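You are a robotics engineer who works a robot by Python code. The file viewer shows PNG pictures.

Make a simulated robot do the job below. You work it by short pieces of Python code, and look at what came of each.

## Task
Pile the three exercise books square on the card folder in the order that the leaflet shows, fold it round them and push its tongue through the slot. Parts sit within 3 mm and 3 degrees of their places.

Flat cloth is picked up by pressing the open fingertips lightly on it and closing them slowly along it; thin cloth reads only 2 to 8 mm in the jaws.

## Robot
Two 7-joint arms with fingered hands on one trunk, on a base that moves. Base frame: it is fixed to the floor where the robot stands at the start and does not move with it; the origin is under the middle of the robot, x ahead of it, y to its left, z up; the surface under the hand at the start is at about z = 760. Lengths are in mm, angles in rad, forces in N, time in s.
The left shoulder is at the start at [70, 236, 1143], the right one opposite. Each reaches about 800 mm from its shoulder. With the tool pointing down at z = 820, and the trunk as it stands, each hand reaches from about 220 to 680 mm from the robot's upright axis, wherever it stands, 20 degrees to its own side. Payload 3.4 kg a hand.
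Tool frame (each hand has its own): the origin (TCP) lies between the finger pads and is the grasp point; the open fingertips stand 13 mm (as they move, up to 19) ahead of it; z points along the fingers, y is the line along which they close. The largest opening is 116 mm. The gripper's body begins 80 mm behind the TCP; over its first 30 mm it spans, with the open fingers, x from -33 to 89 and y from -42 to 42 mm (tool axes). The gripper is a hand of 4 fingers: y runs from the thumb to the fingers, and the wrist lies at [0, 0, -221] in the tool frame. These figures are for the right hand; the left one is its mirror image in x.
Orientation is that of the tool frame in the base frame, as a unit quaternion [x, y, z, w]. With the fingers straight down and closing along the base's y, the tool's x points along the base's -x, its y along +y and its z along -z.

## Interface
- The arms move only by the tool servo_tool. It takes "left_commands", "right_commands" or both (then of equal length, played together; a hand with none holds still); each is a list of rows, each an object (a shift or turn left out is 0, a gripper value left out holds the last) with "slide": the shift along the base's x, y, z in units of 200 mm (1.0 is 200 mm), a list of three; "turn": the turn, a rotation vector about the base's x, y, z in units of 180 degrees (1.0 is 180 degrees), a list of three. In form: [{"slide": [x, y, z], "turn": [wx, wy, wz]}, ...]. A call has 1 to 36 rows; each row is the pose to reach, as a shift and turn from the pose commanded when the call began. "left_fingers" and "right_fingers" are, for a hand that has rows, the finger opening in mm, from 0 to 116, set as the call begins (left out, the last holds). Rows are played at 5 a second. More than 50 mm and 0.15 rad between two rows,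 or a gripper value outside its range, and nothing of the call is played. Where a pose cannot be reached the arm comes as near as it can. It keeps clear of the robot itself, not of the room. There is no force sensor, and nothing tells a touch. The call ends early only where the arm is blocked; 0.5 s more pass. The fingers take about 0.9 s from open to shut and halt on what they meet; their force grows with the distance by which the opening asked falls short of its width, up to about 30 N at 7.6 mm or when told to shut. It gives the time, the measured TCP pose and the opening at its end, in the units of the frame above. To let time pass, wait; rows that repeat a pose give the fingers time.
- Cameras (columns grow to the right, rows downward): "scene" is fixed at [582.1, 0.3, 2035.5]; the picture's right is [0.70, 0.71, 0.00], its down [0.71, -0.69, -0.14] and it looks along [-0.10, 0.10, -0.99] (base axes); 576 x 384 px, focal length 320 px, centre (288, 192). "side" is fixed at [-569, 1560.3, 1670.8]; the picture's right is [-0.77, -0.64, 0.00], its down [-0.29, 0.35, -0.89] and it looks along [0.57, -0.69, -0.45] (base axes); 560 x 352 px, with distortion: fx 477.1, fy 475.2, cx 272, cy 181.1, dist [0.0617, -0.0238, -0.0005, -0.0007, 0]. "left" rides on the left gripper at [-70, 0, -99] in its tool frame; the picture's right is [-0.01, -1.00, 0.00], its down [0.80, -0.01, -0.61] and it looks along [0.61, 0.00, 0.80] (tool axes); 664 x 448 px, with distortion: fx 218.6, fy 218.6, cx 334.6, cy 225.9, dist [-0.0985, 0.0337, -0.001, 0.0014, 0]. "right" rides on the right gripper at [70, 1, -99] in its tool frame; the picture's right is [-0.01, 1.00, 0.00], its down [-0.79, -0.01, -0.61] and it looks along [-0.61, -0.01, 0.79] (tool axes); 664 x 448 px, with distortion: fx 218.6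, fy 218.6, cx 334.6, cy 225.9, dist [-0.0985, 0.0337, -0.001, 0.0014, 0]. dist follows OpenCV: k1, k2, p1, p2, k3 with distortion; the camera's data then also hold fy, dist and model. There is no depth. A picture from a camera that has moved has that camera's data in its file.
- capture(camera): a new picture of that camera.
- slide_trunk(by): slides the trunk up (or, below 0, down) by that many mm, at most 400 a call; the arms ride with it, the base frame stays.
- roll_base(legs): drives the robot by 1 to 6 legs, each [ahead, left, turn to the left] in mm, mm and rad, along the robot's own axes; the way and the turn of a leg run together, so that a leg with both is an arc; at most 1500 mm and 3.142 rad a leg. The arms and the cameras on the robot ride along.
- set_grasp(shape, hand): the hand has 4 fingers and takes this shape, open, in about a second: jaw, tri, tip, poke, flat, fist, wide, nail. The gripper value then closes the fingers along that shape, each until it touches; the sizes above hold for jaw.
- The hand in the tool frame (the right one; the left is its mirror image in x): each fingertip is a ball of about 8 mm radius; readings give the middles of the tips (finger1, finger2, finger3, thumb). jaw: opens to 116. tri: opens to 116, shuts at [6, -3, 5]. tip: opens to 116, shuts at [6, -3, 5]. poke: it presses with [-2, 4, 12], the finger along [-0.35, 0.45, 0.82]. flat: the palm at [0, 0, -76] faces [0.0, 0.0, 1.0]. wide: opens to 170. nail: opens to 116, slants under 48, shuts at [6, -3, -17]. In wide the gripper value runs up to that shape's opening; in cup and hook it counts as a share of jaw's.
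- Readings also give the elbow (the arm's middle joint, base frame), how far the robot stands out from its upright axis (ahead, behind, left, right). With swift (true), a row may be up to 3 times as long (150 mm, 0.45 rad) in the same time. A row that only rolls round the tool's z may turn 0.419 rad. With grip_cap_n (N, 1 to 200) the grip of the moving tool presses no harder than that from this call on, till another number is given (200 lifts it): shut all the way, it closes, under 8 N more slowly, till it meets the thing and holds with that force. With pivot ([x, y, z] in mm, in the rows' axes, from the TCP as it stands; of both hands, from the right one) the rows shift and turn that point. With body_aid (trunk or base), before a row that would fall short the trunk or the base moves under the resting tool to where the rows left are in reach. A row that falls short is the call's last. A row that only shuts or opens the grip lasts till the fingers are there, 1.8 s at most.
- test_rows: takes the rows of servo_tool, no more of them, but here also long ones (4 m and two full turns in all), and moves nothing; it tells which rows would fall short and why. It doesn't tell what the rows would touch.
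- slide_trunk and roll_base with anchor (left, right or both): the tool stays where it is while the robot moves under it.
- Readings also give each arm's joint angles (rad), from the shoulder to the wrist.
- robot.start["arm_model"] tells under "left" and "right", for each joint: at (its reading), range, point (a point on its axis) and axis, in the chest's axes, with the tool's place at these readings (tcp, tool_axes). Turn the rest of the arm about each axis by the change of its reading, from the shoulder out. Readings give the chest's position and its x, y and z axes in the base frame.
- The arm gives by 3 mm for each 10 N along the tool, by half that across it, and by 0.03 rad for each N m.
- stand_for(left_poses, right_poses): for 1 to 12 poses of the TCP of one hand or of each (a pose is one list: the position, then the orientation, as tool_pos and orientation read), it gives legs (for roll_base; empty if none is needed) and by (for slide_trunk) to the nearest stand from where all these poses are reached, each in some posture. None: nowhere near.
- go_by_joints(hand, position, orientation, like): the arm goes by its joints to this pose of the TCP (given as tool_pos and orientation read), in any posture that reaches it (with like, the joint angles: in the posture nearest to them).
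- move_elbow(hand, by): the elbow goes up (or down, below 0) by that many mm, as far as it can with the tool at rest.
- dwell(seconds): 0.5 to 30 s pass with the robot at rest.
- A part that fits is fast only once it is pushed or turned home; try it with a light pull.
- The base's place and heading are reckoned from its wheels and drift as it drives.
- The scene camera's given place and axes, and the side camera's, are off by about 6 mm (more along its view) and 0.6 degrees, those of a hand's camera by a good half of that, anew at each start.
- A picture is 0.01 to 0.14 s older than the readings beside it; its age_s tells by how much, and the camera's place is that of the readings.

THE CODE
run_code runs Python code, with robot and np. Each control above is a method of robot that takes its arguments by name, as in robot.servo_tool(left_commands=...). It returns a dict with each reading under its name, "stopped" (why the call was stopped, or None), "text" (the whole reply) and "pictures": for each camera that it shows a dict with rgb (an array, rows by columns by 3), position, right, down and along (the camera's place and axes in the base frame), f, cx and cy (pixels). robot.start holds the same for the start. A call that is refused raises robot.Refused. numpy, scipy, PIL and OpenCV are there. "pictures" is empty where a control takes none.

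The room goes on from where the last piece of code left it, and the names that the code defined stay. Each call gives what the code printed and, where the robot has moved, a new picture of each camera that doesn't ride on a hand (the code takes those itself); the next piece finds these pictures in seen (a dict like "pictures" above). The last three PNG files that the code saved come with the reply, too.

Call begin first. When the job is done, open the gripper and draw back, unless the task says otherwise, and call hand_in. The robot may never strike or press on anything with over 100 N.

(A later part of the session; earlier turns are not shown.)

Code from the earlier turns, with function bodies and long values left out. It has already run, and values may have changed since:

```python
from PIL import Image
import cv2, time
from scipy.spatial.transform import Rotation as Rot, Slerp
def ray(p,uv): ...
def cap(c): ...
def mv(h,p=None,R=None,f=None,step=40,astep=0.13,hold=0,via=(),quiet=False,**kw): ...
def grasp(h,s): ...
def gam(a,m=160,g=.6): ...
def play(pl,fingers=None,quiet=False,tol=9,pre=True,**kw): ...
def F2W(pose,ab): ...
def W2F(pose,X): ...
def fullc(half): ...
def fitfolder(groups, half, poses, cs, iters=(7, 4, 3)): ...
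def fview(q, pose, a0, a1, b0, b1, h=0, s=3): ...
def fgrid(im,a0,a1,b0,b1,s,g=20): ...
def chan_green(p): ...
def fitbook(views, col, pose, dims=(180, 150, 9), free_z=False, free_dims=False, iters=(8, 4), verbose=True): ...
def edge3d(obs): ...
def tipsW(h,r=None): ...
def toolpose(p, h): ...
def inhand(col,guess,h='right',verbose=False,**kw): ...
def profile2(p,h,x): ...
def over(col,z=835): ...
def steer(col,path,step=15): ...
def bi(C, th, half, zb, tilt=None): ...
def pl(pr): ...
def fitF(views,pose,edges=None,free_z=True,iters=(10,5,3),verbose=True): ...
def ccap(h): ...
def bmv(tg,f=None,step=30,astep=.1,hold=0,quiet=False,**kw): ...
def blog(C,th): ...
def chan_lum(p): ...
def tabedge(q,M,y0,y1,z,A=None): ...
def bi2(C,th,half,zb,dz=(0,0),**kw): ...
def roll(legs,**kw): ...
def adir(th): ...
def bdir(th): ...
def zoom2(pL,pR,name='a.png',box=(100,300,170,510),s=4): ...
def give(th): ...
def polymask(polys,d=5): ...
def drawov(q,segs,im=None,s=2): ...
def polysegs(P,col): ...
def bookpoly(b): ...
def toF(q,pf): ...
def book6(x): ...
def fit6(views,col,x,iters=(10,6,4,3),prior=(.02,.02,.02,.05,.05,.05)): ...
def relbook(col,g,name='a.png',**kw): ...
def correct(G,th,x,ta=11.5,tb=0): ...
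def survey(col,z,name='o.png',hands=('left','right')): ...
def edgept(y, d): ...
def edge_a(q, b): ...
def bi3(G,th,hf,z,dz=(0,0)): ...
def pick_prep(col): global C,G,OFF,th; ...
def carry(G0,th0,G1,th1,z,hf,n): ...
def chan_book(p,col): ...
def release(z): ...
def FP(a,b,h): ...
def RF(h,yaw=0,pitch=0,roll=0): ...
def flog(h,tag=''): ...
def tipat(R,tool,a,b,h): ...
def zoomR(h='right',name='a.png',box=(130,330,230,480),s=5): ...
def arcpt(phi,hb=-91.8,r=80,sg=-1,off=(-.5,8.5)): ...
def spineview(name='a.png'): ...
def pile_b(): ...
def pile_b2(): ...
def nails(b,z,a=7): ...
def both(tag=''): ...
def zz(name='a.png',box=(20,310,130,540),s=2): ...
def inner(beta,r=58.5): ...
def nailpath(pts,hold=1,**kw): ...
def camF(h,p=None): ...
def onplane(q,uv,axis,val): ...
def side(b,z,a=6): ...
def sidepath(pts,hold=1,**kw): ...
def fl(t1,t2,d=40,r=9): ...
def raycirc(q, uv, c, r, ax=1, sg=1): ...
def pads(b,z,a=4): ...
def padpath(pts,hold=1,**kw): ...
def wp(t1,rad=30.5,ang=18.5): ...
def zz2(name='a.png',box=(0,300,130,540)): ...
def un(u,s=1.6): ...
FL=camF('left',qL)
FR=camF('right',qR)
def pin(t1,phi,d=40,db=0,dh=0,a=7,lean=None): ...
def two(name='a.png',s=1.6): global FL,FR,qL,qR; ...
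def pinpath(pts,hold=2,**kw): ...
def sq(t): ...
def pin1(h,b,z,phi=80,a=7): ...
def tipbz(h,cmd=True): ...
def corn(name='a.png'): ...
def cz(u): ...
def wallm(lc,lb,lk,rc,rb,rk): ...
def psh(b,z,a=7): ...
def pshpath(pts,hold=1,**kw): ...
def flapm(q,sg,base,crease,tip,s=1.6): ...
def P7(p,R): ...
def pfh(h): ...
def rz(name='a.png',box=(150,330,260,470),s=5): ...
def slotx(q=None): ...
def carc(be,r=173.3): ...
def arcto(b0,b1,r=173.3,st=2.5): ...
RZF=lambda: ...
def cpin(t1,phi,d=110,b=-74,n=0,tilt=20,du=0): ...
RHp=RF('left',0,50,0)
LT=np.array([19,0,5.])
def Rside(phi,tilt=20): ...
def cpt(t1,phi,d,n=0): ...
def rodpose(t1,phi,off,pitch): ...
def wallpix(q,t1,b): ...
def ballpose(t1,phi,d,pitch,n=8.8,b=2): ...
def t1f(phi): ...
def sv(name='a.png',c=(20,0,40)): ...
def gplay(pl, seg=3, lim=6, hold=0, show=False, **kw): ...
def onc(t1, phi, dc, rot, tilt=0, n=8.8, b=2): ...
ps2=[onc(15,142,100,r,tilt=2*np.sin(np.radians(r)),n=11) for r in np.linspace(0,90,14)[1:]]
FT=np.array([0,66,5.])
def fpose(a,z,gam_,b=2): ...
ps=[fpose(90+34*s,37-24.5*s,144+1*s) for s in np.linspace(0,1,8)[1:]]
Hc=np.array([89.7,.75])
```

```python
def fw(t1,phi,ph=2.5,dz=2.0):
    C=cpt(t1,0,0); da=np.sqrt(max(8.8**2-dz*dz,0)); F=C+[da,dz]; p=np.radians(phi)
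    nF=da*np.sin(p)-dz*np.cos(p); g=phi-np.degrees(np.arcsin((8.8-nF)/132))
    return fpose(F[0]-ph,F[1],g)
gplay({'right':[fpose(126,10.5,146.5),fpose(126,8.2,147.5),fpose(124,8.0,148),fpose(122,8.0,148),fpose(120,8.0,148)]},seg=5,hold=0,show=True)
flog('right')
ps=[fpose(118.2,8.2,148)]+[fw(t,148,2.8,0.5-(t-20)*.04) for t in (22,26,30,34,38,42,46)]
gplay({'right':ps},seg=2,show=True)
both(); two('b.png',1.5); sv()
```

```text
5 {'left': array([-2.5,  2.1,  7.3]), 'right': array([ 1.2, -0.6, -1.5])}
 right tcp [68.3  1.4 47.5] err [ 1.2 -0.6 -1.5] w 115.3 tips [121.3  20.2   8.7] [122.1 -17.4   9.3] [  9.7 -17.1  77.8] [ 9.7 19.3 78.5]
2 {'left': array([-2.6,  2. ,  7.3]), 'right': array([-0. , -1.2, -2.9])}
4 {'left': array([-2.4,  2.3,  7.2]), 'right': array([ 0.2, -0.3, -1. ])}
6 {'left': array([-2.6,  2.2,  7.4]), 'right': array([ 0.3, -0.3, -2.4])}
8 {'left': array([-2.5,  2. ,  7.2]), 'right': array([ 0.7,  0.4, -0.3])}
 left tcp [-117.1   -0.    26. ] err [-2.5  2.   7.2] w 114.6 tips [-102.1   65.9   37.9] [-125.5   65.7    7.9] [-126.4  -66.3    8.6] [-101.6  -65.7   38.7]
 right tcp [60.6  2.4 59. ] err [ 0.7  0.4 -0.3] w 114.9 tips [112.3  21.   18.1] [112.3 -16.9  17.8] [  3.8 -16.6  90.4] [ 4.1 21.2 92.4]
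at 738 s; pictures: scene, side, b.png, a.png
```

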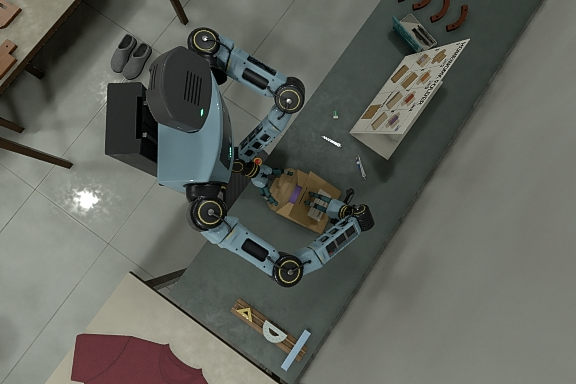

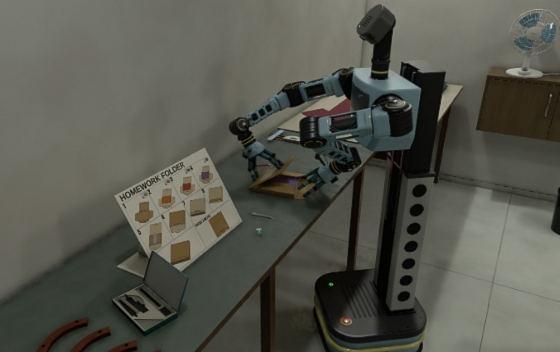

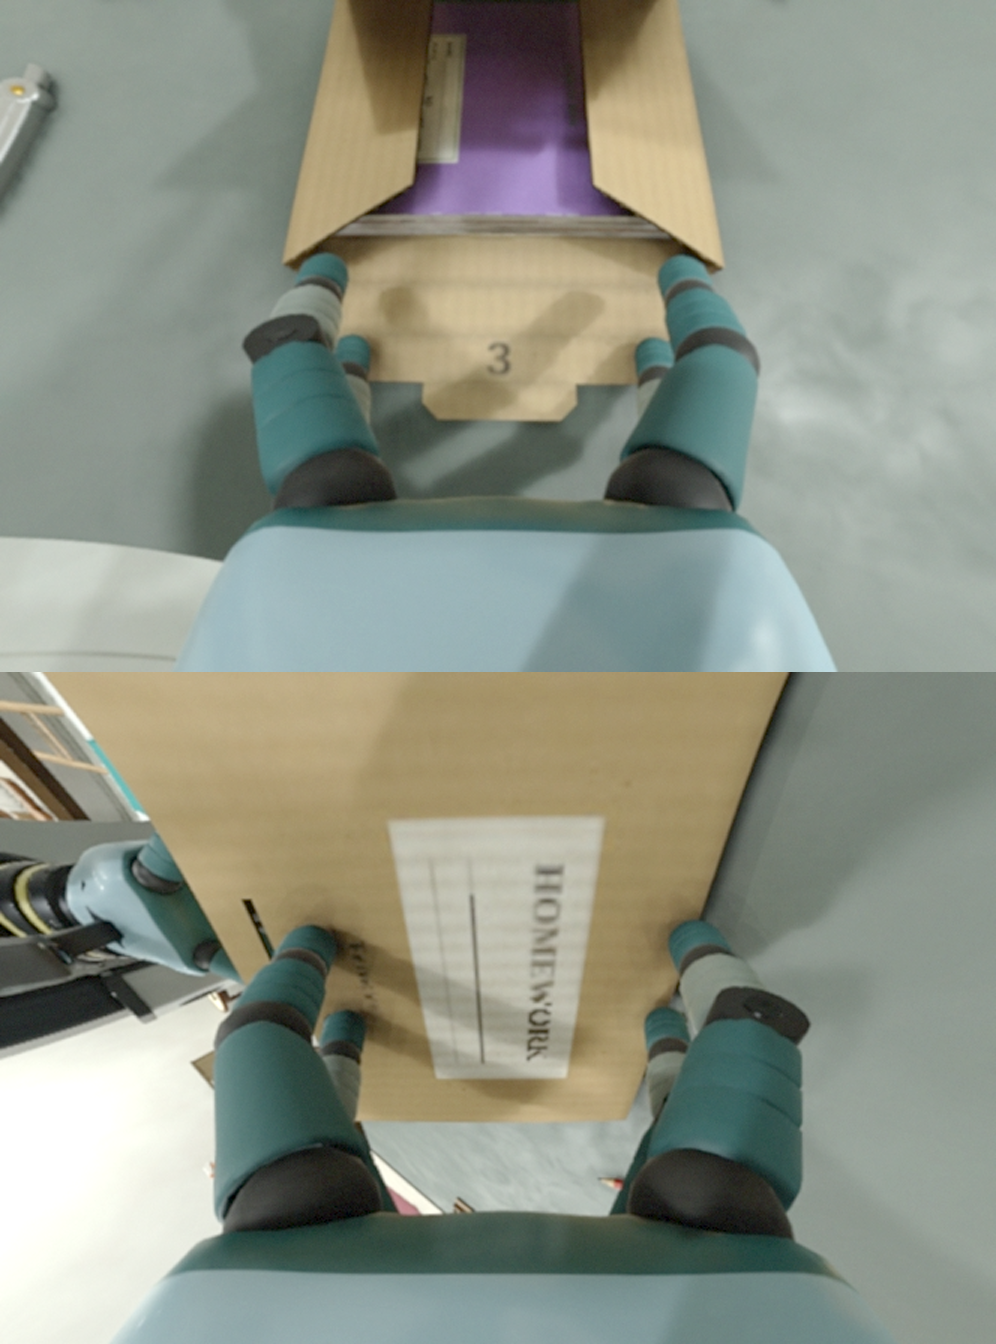

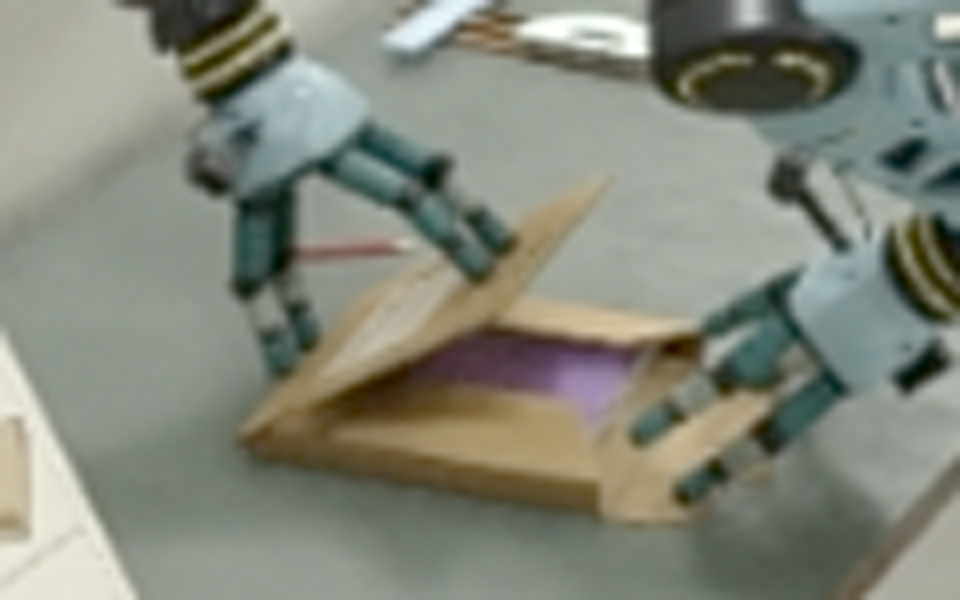

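```python
ps=[fpose(116,15,147),fpose(120,12,147.5),fpose(124,9,148),fpose(124,8.6,148.6),fpose(122,8.6,148.8)]
gplay({'right':ps},seg=5,hold=0,show=True); flog('right')
def rz2(box=(40,330,380,520),s=3):
    q=cap('right'); return cv2.resize(gam(q['rgb'])[box[0]:box[1],box[2]:box[3]],None,fx=s,fy=s,interpolation=cv2.INTER_CUBIC)
ims=[rz2()]
for a,z,g in ((119,8.6,148.6),(116.5,8.6,148.4),(114,8.9,148.2)):
    ok=gplay({'right':[fpose(a,z,g)]*2},seg=2,show=True); flog('right'); ims.append(rz2())
    if not ok: break
Image.fromarray(np.hstack(ims)).save('c.png'); sv()
```

```text
5 {'left': array([-2.3,  2.4,  7.1]), 'right': array([-0.8, -1.7,  0.9])}
 right tcp [67.8  0.3 49.8] err [-0.8 -1.7  0.9] w 115.6 tips [121.6  20.   11.6] [121.  -18.8  10.4] [  7.2 -18.4  81.9] [ 8.7 18.3 81.2]
2 {'left': array([-2.7,  2.1,  7.4]), 'right': array([ 0.8, -1. , -0.3])}
 right tcp [66.6  1.  48.8] err [ 0.8 -1.  -0.3] w 114.6 tips [120.2  20.6  10.3] [119.6 -18.1   9.1] [  7.5 -18.4  80. ] [ 8.9 19.5 79.2]
2 {'left': array([-2.6,  2.2,  7.3]), 'right': array([ 1. , -0.5, -0. ])}
 right tcp [64.4  1.5 49.2] err [ 1.  -0.5 -0. ] w 115.6 tips [118.   21.1  10.7] [117.4 -17.7   9.5] [  6.  -17.4  80. ] [ 7.2 20.4 79.8]
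2 {'left': array([-2.4,  2.1,  7.1]), 'right': array([ 1.7, -0.6, -0.2])}
 right tcp [62.7  1.4 49.5] err [ 1.7 -0.6 -0.2] w 115.7 tips [116.8  20.7  10.7] [117.3 -17.2  11. ] [  4.4 -17.5  80.5] [ 4.  19.7 81.2]
at 742 s; pictures: scene, side, c.png, a.png
```

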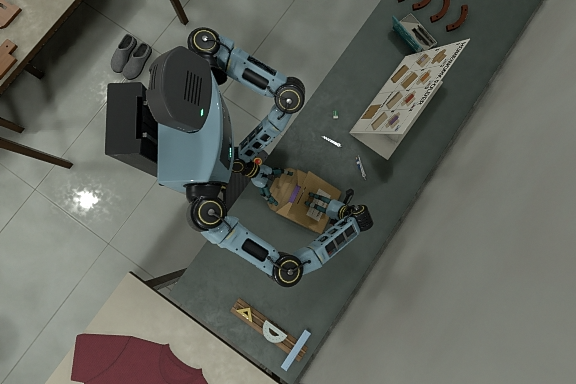

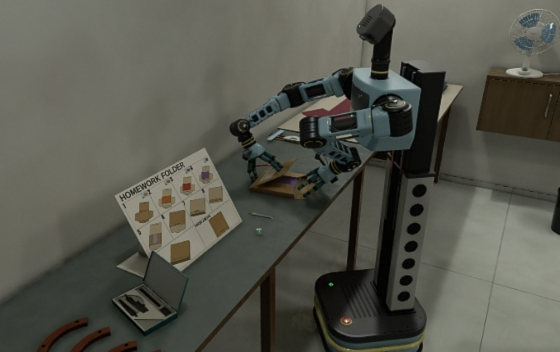

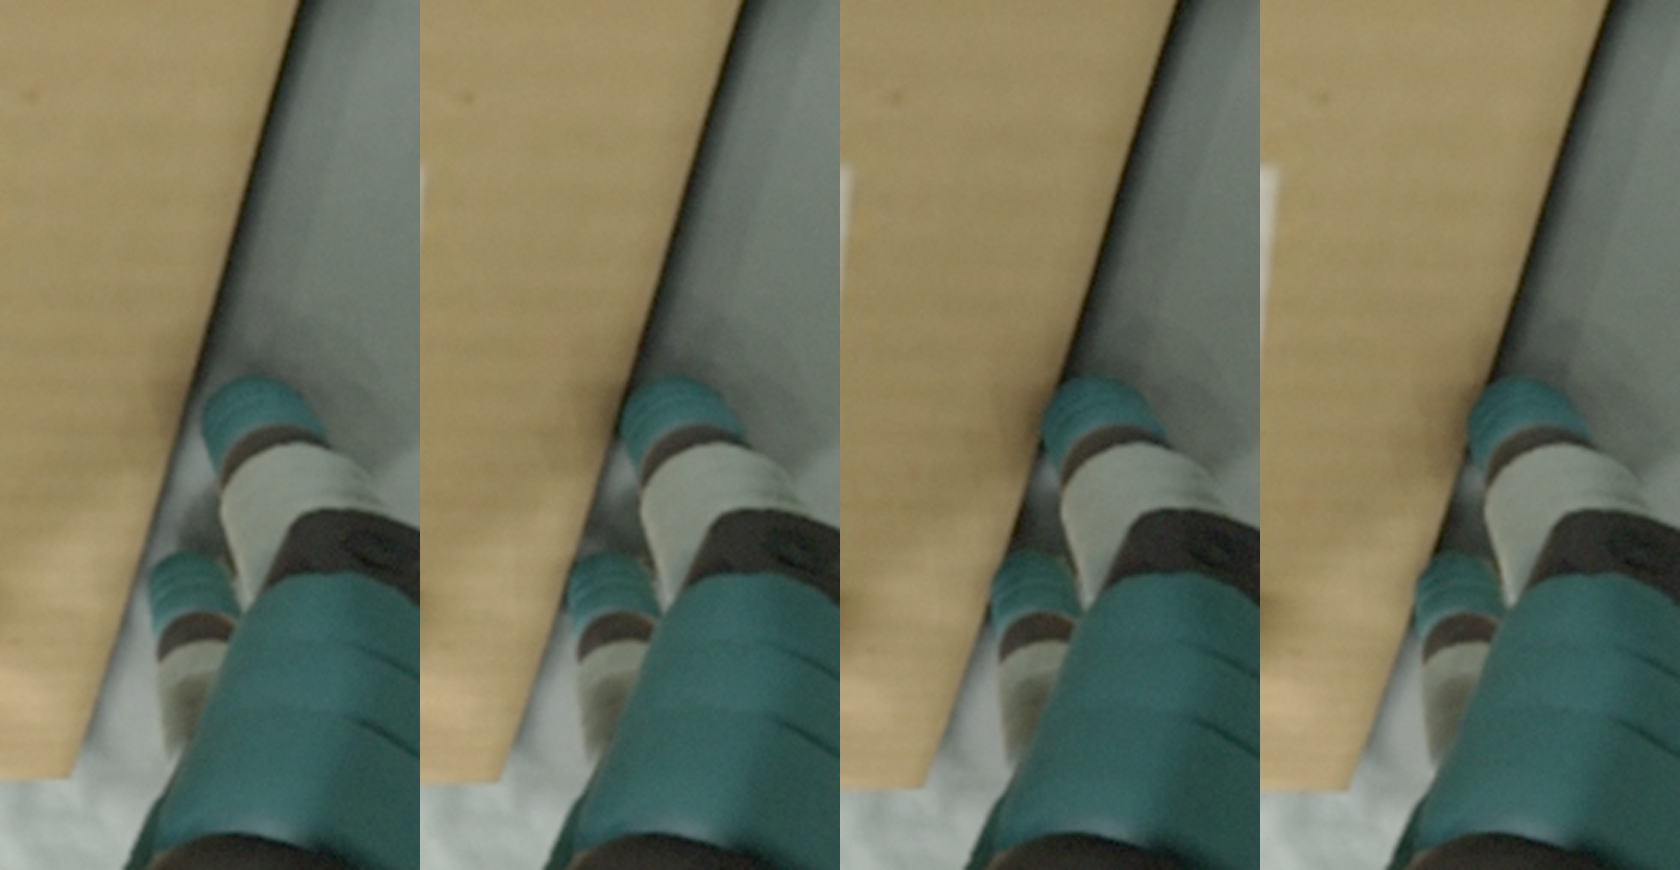

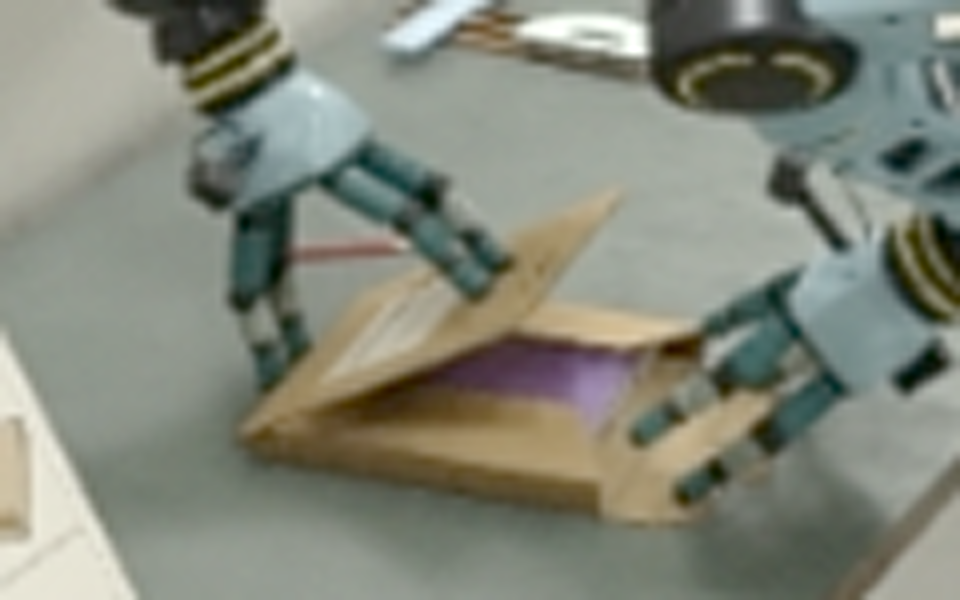

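```python
def fw(t1,phi,ph=3.5,dz=-1.0):
    C=cpt(t1,0,0); F=C+[7.0,dz]; p=np.radians(phi)
    nF=7*np.sin(p)-dz*np.cos(p); g=phi-np.degrees(np.arcsin((8.3-nF)/132))
    return fpose(F[0]-ph-.5,F[1]-1.8,g)
ims=[]
for ts in ((29,32),(36,40),(44,48),(52,56)):
    ok=gplay({'right':[fw(t,151.3+(t-29)*.08,3.7) for t in ts]},seg=2,show=True); flog('right'); ims.append(rz2())
    if not ok: break
Image.fromarray(np.hstack(ims)).save('c.png'); sv()
```

```text
2 {'left': array([-2.9,  2. ,  7.5]), 'right': array([ 1.7, -0.4, -0.4])}
 right tcp [59.9  1.6 49.6] err [ 1.7 -0.4 -0.4] w 115.7 tips [116.1  21.2  11.2] [116.6 -17.3  10.4] [  2.8 -17.4  78.1] [ 0.8 19.3 80.3]
2 {'left': array([-2.7,  2.3,  7.3]), 'right': array([ 3.3,  0.1, -1.2])}
 right tcp [59.2  2.1 50.8] err [ 3.3  0.1 -1.2] w 113.6 tips [114.6  21.3  13.5] [116.6 -16.9  12.5] [ -0.7 -15.5  80.5] [ 0.4 21.8 81. ]
2 {'left': array([-3. ,  1.8,  7.3]), 'right': array([ 2.9, -0.9, -1.2])}
 right tcp [56.2  1.1 52.5] err [ 2.9 -0.9 -1.2] w 115.7 tips [112.2  20.2  16.1] [114.1 -18.   15.1] [ -4.4 -17.4  79.9] [-2.7 19.2 81.6]
2 {'left': array([-1.6,  1.9,  6.4]), 'right': array([ 3.9, -0.2, -1.1])}
 right tcp [54.3  1.8 53.9] err [ 3.9 -0.2 -1.1] w 115.8 tips [110.3  20.2  18.3] [110.5 -17.3  17. ] [ -6.8 -16.5  80.3] [-5.  20.1 82.1]
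at 746 s; pictures: scene, side, c.png, a.png
```

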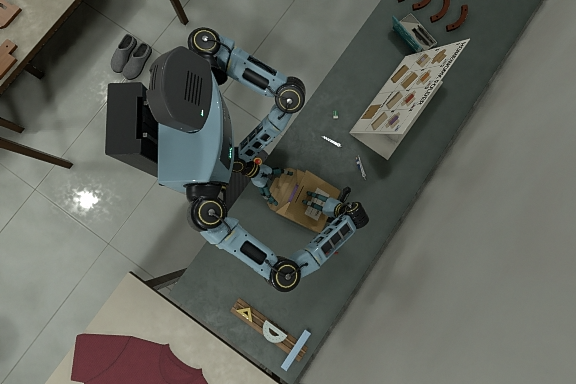

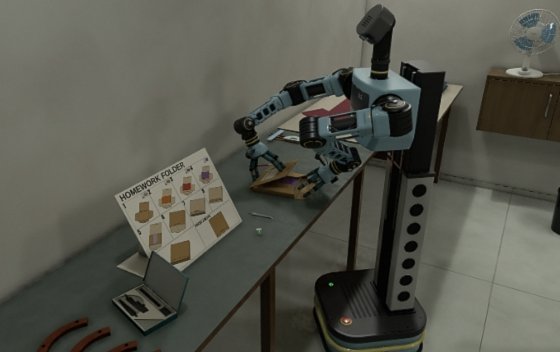

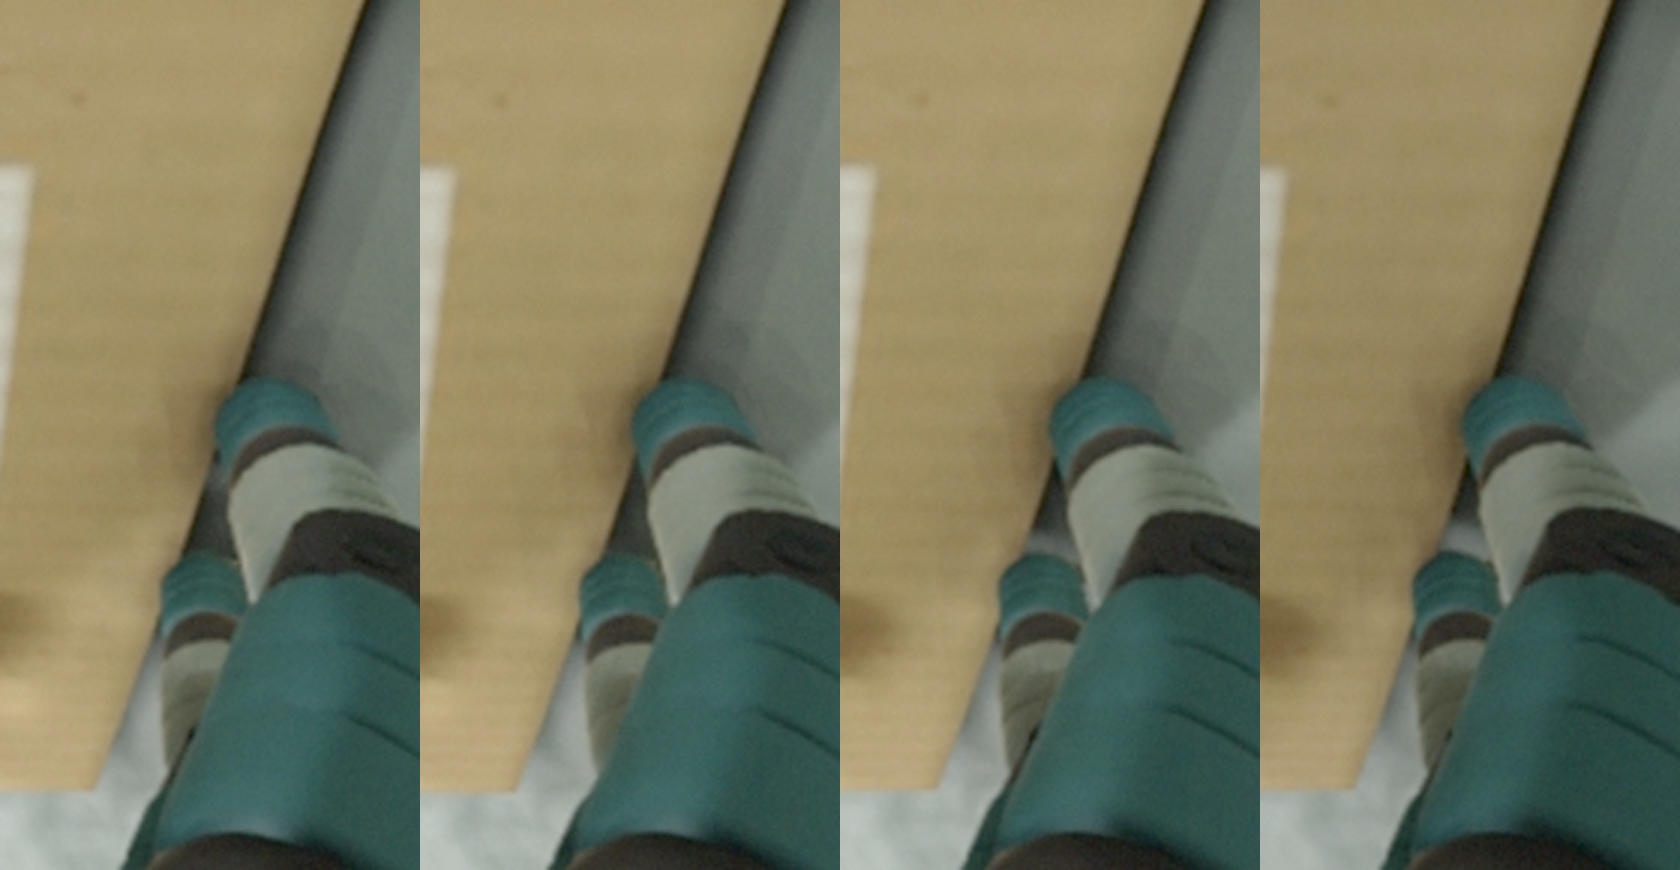

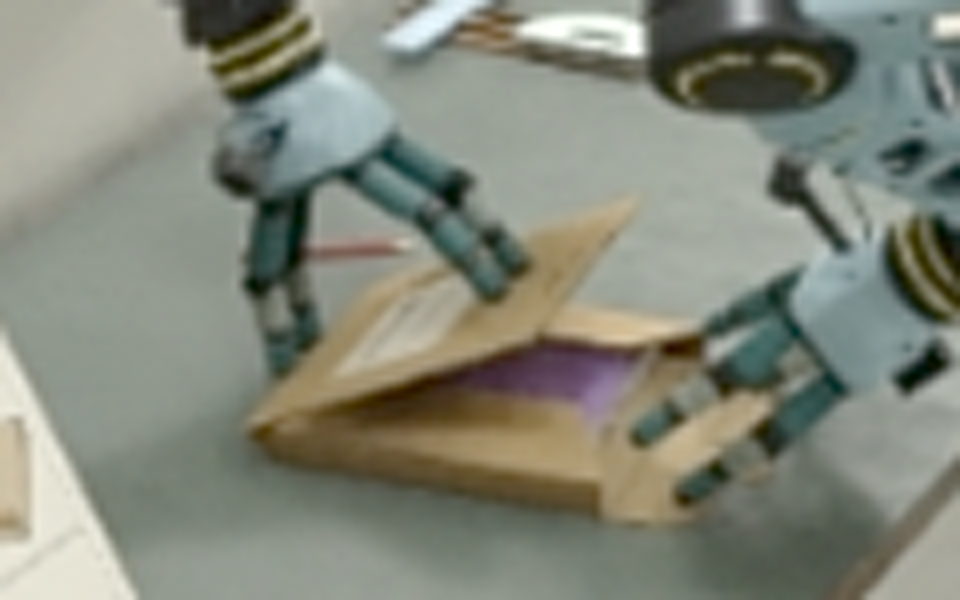

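```python
ims=[]
for ts in ((60,64),(68,72),(76,80)):
    ok=gplay({'right':[fw(t,151.3+(t-29)*.12,3.3,-1-(t-56)*.04) for t in ts]},seg=2,show=True); flog('right'); ims.append(rz2())
    if not ok: break
Image.fromarray(np.hstack(ims)).save('c.png'); sv(); two('b.png',1.5)
print(onplane(FL,[un(u,1.5) for u in [(439,418),(560,420)]],2,1.5))
```

```text
2 {'left': array([-1.9,  1.7,  6.6]), 'right': array([ 4.5, -1.8, -0.1])}
 right tcp [51.5  0.2 54.4] err [ 4.5 -1.8 -0.1] w 115.5 tips [107.6  19.8  21.1] [108.3 -18.4  19.7] [-10.2 -18.8  79. ] [-8.8 17.9 80.7]
2 {'left': array([-2.1,  1.6,  6.6]), 'right': array([ 5.5, -0.5, -1.6])}
 right tcp [49.1  1.5 53. ] err [ 5.5 -0.5 -1.6] w 116.2 tips [106.7  19.8  19.7] [107.3 -17.3  19.4] [-13.1 -17.2  76.4] [-11.7  19.4  78.2]
2 {'left': array([-2.1,  1.9,  6.5]), 'right': array([ 5. , -1.1,  1.2])}
 right tcp [45.   0.9 55.5] err [ 5.  -1.1  1.2] w 116.2 tips [103.   19.2  22.9] [103.3 -18.8  22.7] [-17.4 -17.9  78.1] [-16.   18.7  80. ]
[[-153.3   26.5    1.5]
 [-153.7  -26.8    1.5]]
at 749 s; pictures: scene, side, c.png, a.png, b.png
```

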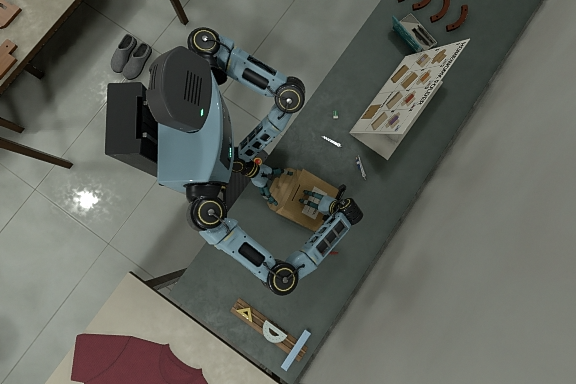

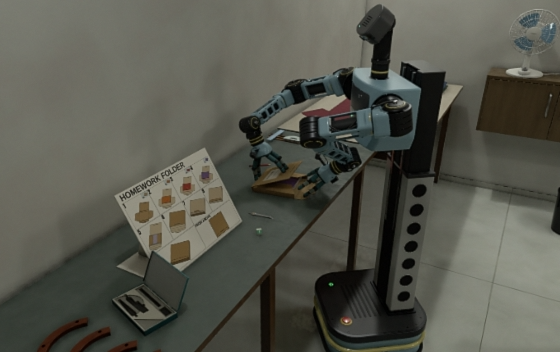

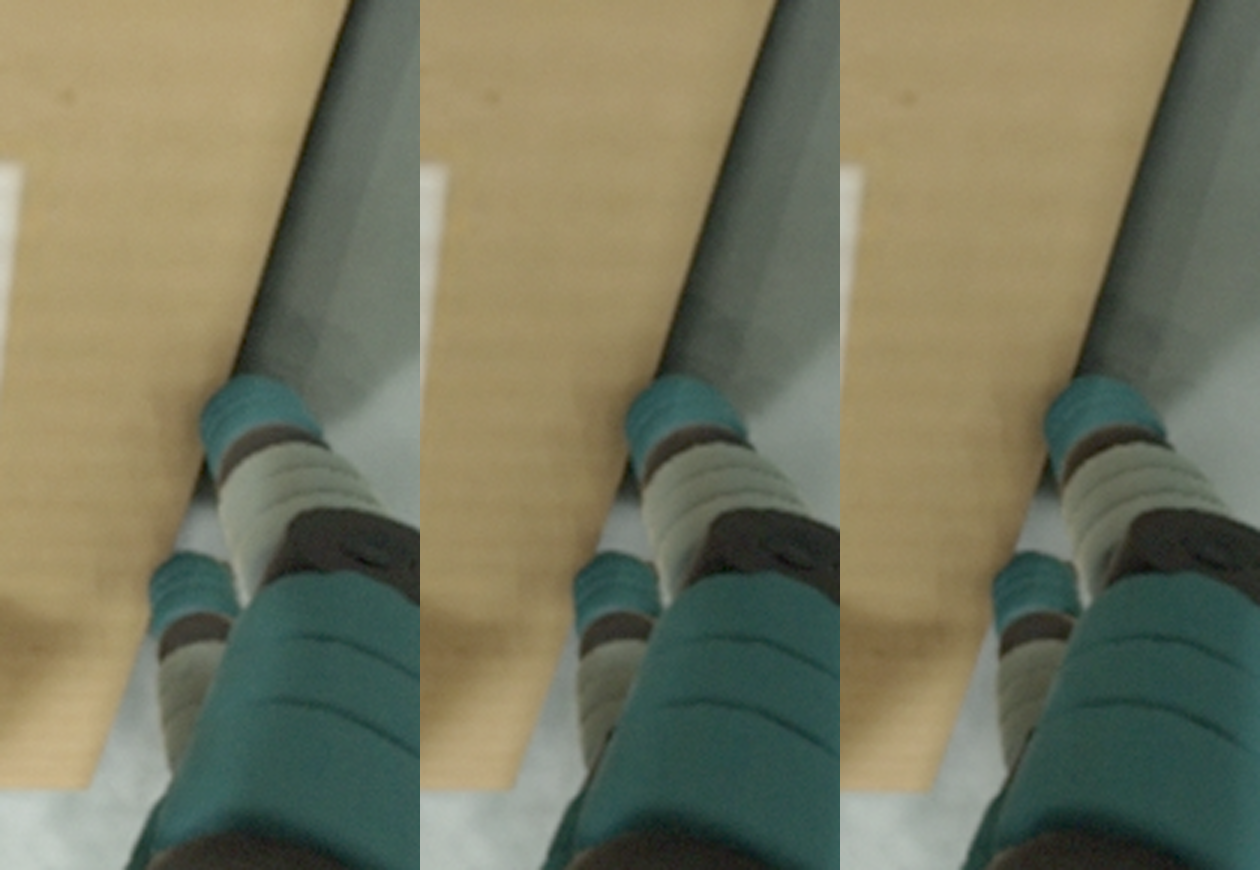

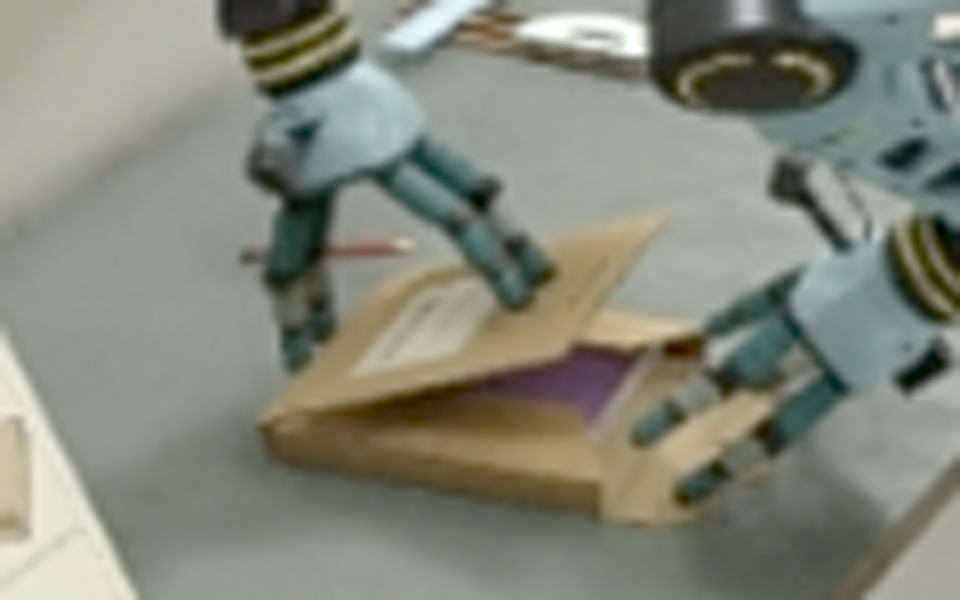

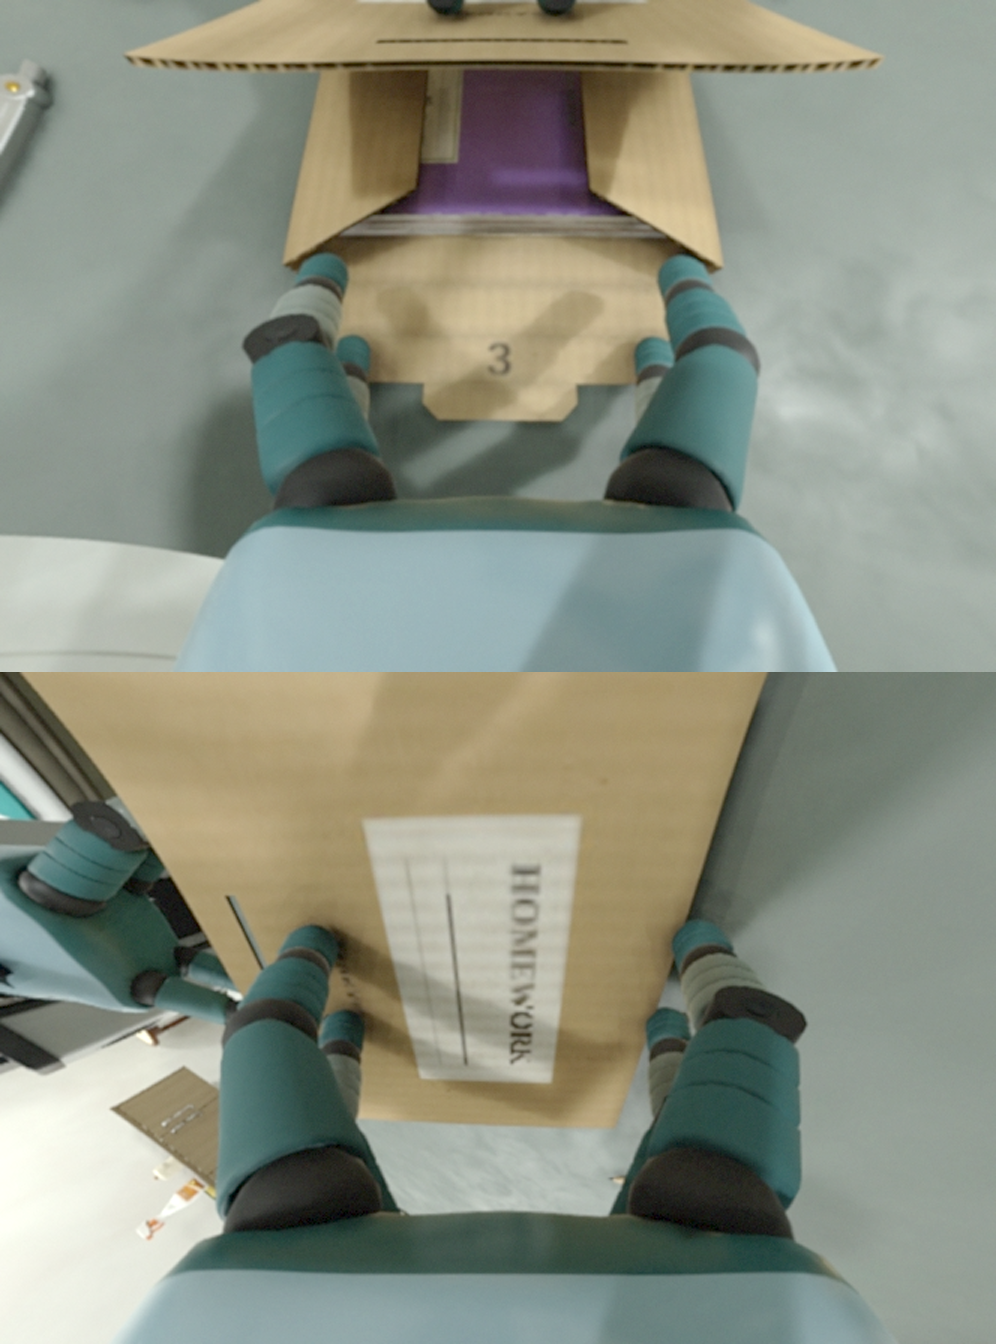

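```python
def edgew(q,uL,uR,W=187.6,s=1.5):
    d=ray(q,[un(uL,s),un(uR,s)]); o=q['position']; 
    # same height for both ends
    k=W/(d[0,1]/-d[0,2]-d[1,1]/-d[1,2]); return o+d/-d[:,2:3]*k
E=edgew(FL,(125,59),(884,61)); print(E, edgew(FL,(377,42),(628,42),71))
e=E.mean(0)[[0,2]]
for t1 in (65,70,75,80,85,90): print(t1,np.linalg.norm(e-cpt(t1,0,0)))
print(raycirc(FR,un((615,456),1.5),Hc,23.3,0,1),raycirc(FR,un((696,228),1.5),Hc,23.3,0,1),FR['position'])
```

```text
[[-65.8  93.3  88.1]
 [-66.1 -94.3  88.1]] [[-49.1  34.9  82.1]
 [-49.1 -36.1  82.1]]
65 178.192567334594
70 176.22103353825372
75 174.25569664759823
80 172.31198081573058
85 170.40566933307022
90 168.5527817884522
[(66.5, array([-93.2,  99. ,  22.1])), (-55.1, array([-147.4,  103. ,  -18.4]))] [(62.6, array([ 32.4, 100.4,  21.4])), (-49.9, array([ 21.7, 104.7, -17.1]))] [ 87.2  65.6 140.8]
at 749 s; pictures: none, as the robot has not moved
```

```python
for t in (86,92,97):
    C=cpt(t,0,0)
    ok=gplay({'right':[fpose(C[0]+7-3.3-.5+1,19.2,155.3),fpose(C[0]+7-3.3-.5,19.2,155.3)]},seg=2,show=True,lim=7.5); flog('right')
    if not ok: break
sv(); two('b.png',1.5)
```

```text
2 {'left': array([-2.2,  1.8,  6.6]), 'right': array([ 2.8, -0.6, -0.3])}
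 right tcp [39.9  1.4 52.8] err [ 2.8 -0.6 -0.3] w 115.1 tips [96.6 20.7 22.5] [ 96.9 -18.1  22.9] [-23.2 -17.4  73.9] [-21.8  19.3  75.7]
2 {'left': array([-2.2,  1.7,  6.6]), 'right': array([ 0.5, -1.7, -0.9])}
 right tcp [35.3  0.3 52.2] err [ 0.5 -1.7 -0.9] w 116.0 tips [93.5 19.2 21. ] [ 93.1 -18.1  20.8] [-27.6 -18.5  73.9] [-26.2  18.2  75.7]
2 {'left': array([-2.2,  1.7,  6.6]), 'right': array([ 2.4, -1. , -1.2])}
 right tcp [35.2  1.  51.9] err [ 2.4 -1.  -1.2] w 115.8 tips [93.9 20.  21.5] [ 93.9 -18.4  20.8] [-27.7 -17.7  73.5] [-26.2  18.9  75.4]
at 752 s; pictures: scene, side, a.png, b.png
```

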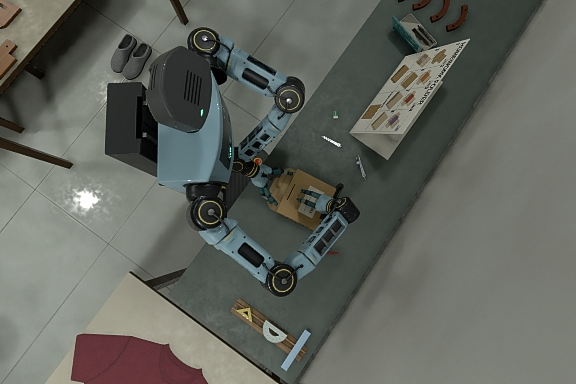

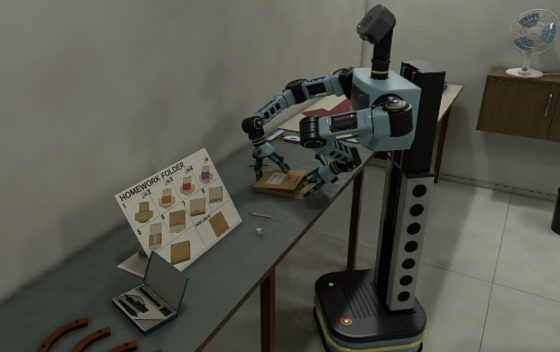

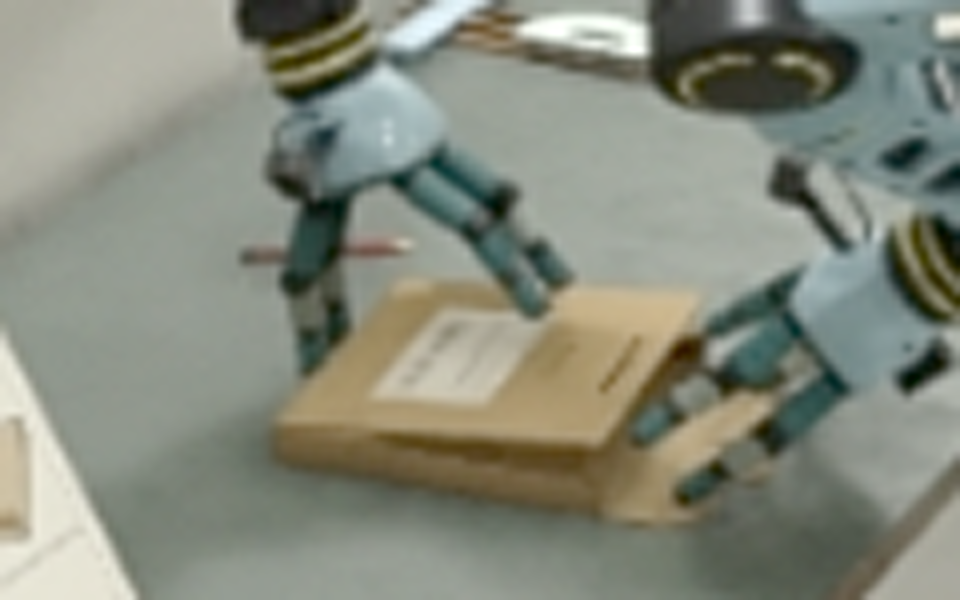

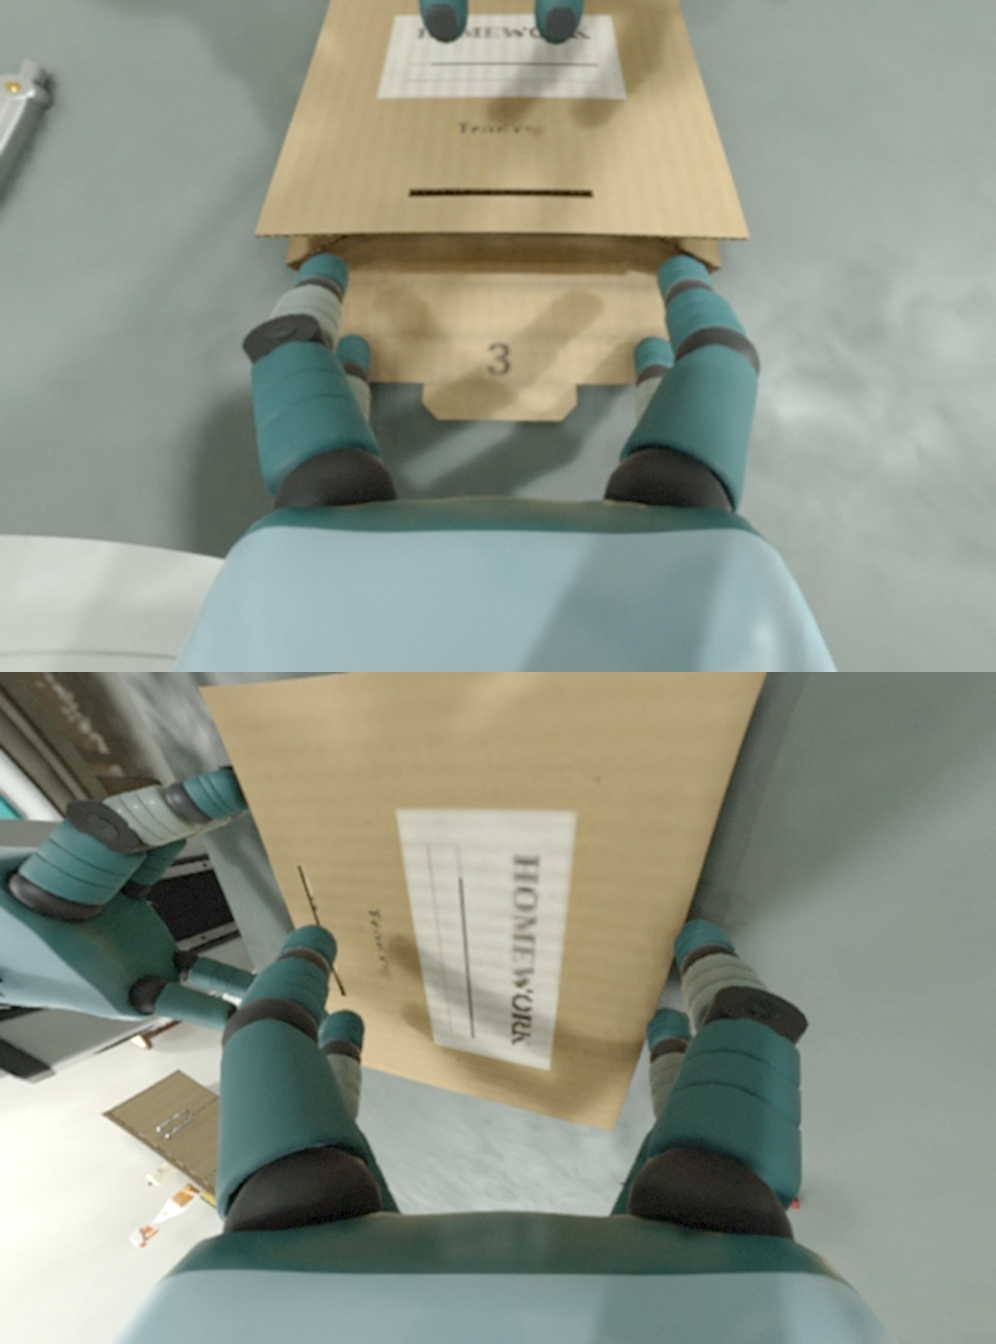

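```python
E=edgew(FL,(256,235),(748,238)); print(E, edgew(FL,(409,193),(592,194),71))
e=E.mean(0)[[0,2]]
for t1 in (85,90,93,96,99): print(t1,np.linalg.norm(e-cpt(t1,0,0)))
print(raycirc(FR,un((613,458),1.5),Hc,23.3,0,1),raycirc(FR,un((696,228),1.5),Hc,23.3,0,1),FR['position'])
print('tongue',onplane(FL,[un(u,1.5) for u in [(439,419),(560,421)]],2,1.5),'side corners',onplane(FL,[un((287,265),1.5),un((720,268),1.5)],2,21.5))
```

```text
[[-86.2  93.5  41.7]
 [-86.5 -94.1  41.7]] [[-68.   35.4  39.8]
 [-68.2 -35.6  39.8]]
85 178.94747009210448
90 176.97938911642837
93 175.8062217587383
96 174.64293512892664
99 173.49294832636414
[(92.7, array([-90.2,  88.6,  24. ])), (-80.8, array([-152.8,   93.4,  -22.2]))] [(87.7, array([34.6, 90.6, 24. ])), (-73.8, array([ 22. ,  96.2, -21.6]))] [ 76.5  66.6 140. ]
tongue [[-153.9   26.4    1.5]
 [-154.2  -26.9    1.5]] side corners [[-89.3  93.7  21.5]
 [-89.6 -95.7  21.5]]
at 752 s; pictures: none, as the robot has not moved
```

```python
ps=[fpose(94,19,156),fpose(98,18.5,157),fpose(102,18,158),fpose(104,17.5,159)]
ps+=[fpose(104,17.5,159,b=b) for b in (-5,-14,-23,-23)]
gplay({'right':ps},seg=4,show=True); flog('right')
ps=[fpose(104-11.5*s,17.5,159+12*s,b=-23) for s in np.linspace(0,1,7)[1:]]
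gplay({'right':ps},seg=2,show=True); flog('right')
sv(); two('b.png',1.5)
```

```text
4 {'left': array([-1.9,  1.5,  6.5]), 'right': array([ 0.2, -2. , -1. ])}
8 {'left': array([-2.1,  1.6,  6.7]), 'right': array([ 2.3, -1. , -0.6])}
 right tcp [ 46.9 -24.   47. ] err [ 2.3 -1.  -0.6] w 115.7 tips [107.2  -4.9  18.9] [106.8 -43.8  17.7] [-16.9 -42.7  65.6] [-15.6  -6.   67.4]
2 {'left': array([-1.8,  1.4,  6.5]), 'right': array([ 1.5, -1.4, -0.5])}
4 {'left': array([-1.9,  1.8,  6.6]), 'right': array([ 1.8, -1.2, -2.1])}
6 {'left': array([-2.2,  1.6,  7.2]), 'right': array([ 2.1, -0.3, -0.1])}
 right tcp [ 30.7 -23.3  34.5] err [ 2.1 -0.3 -0.1] w 115.5 tips [95.6 -4.3 20.5] [ 95.3 -42.8  19.9] [-35.6 -42.1  38.6] [-34.8  -5.5  40.8]
at 759 s; pictures: scene, side, a.png, b.png
```

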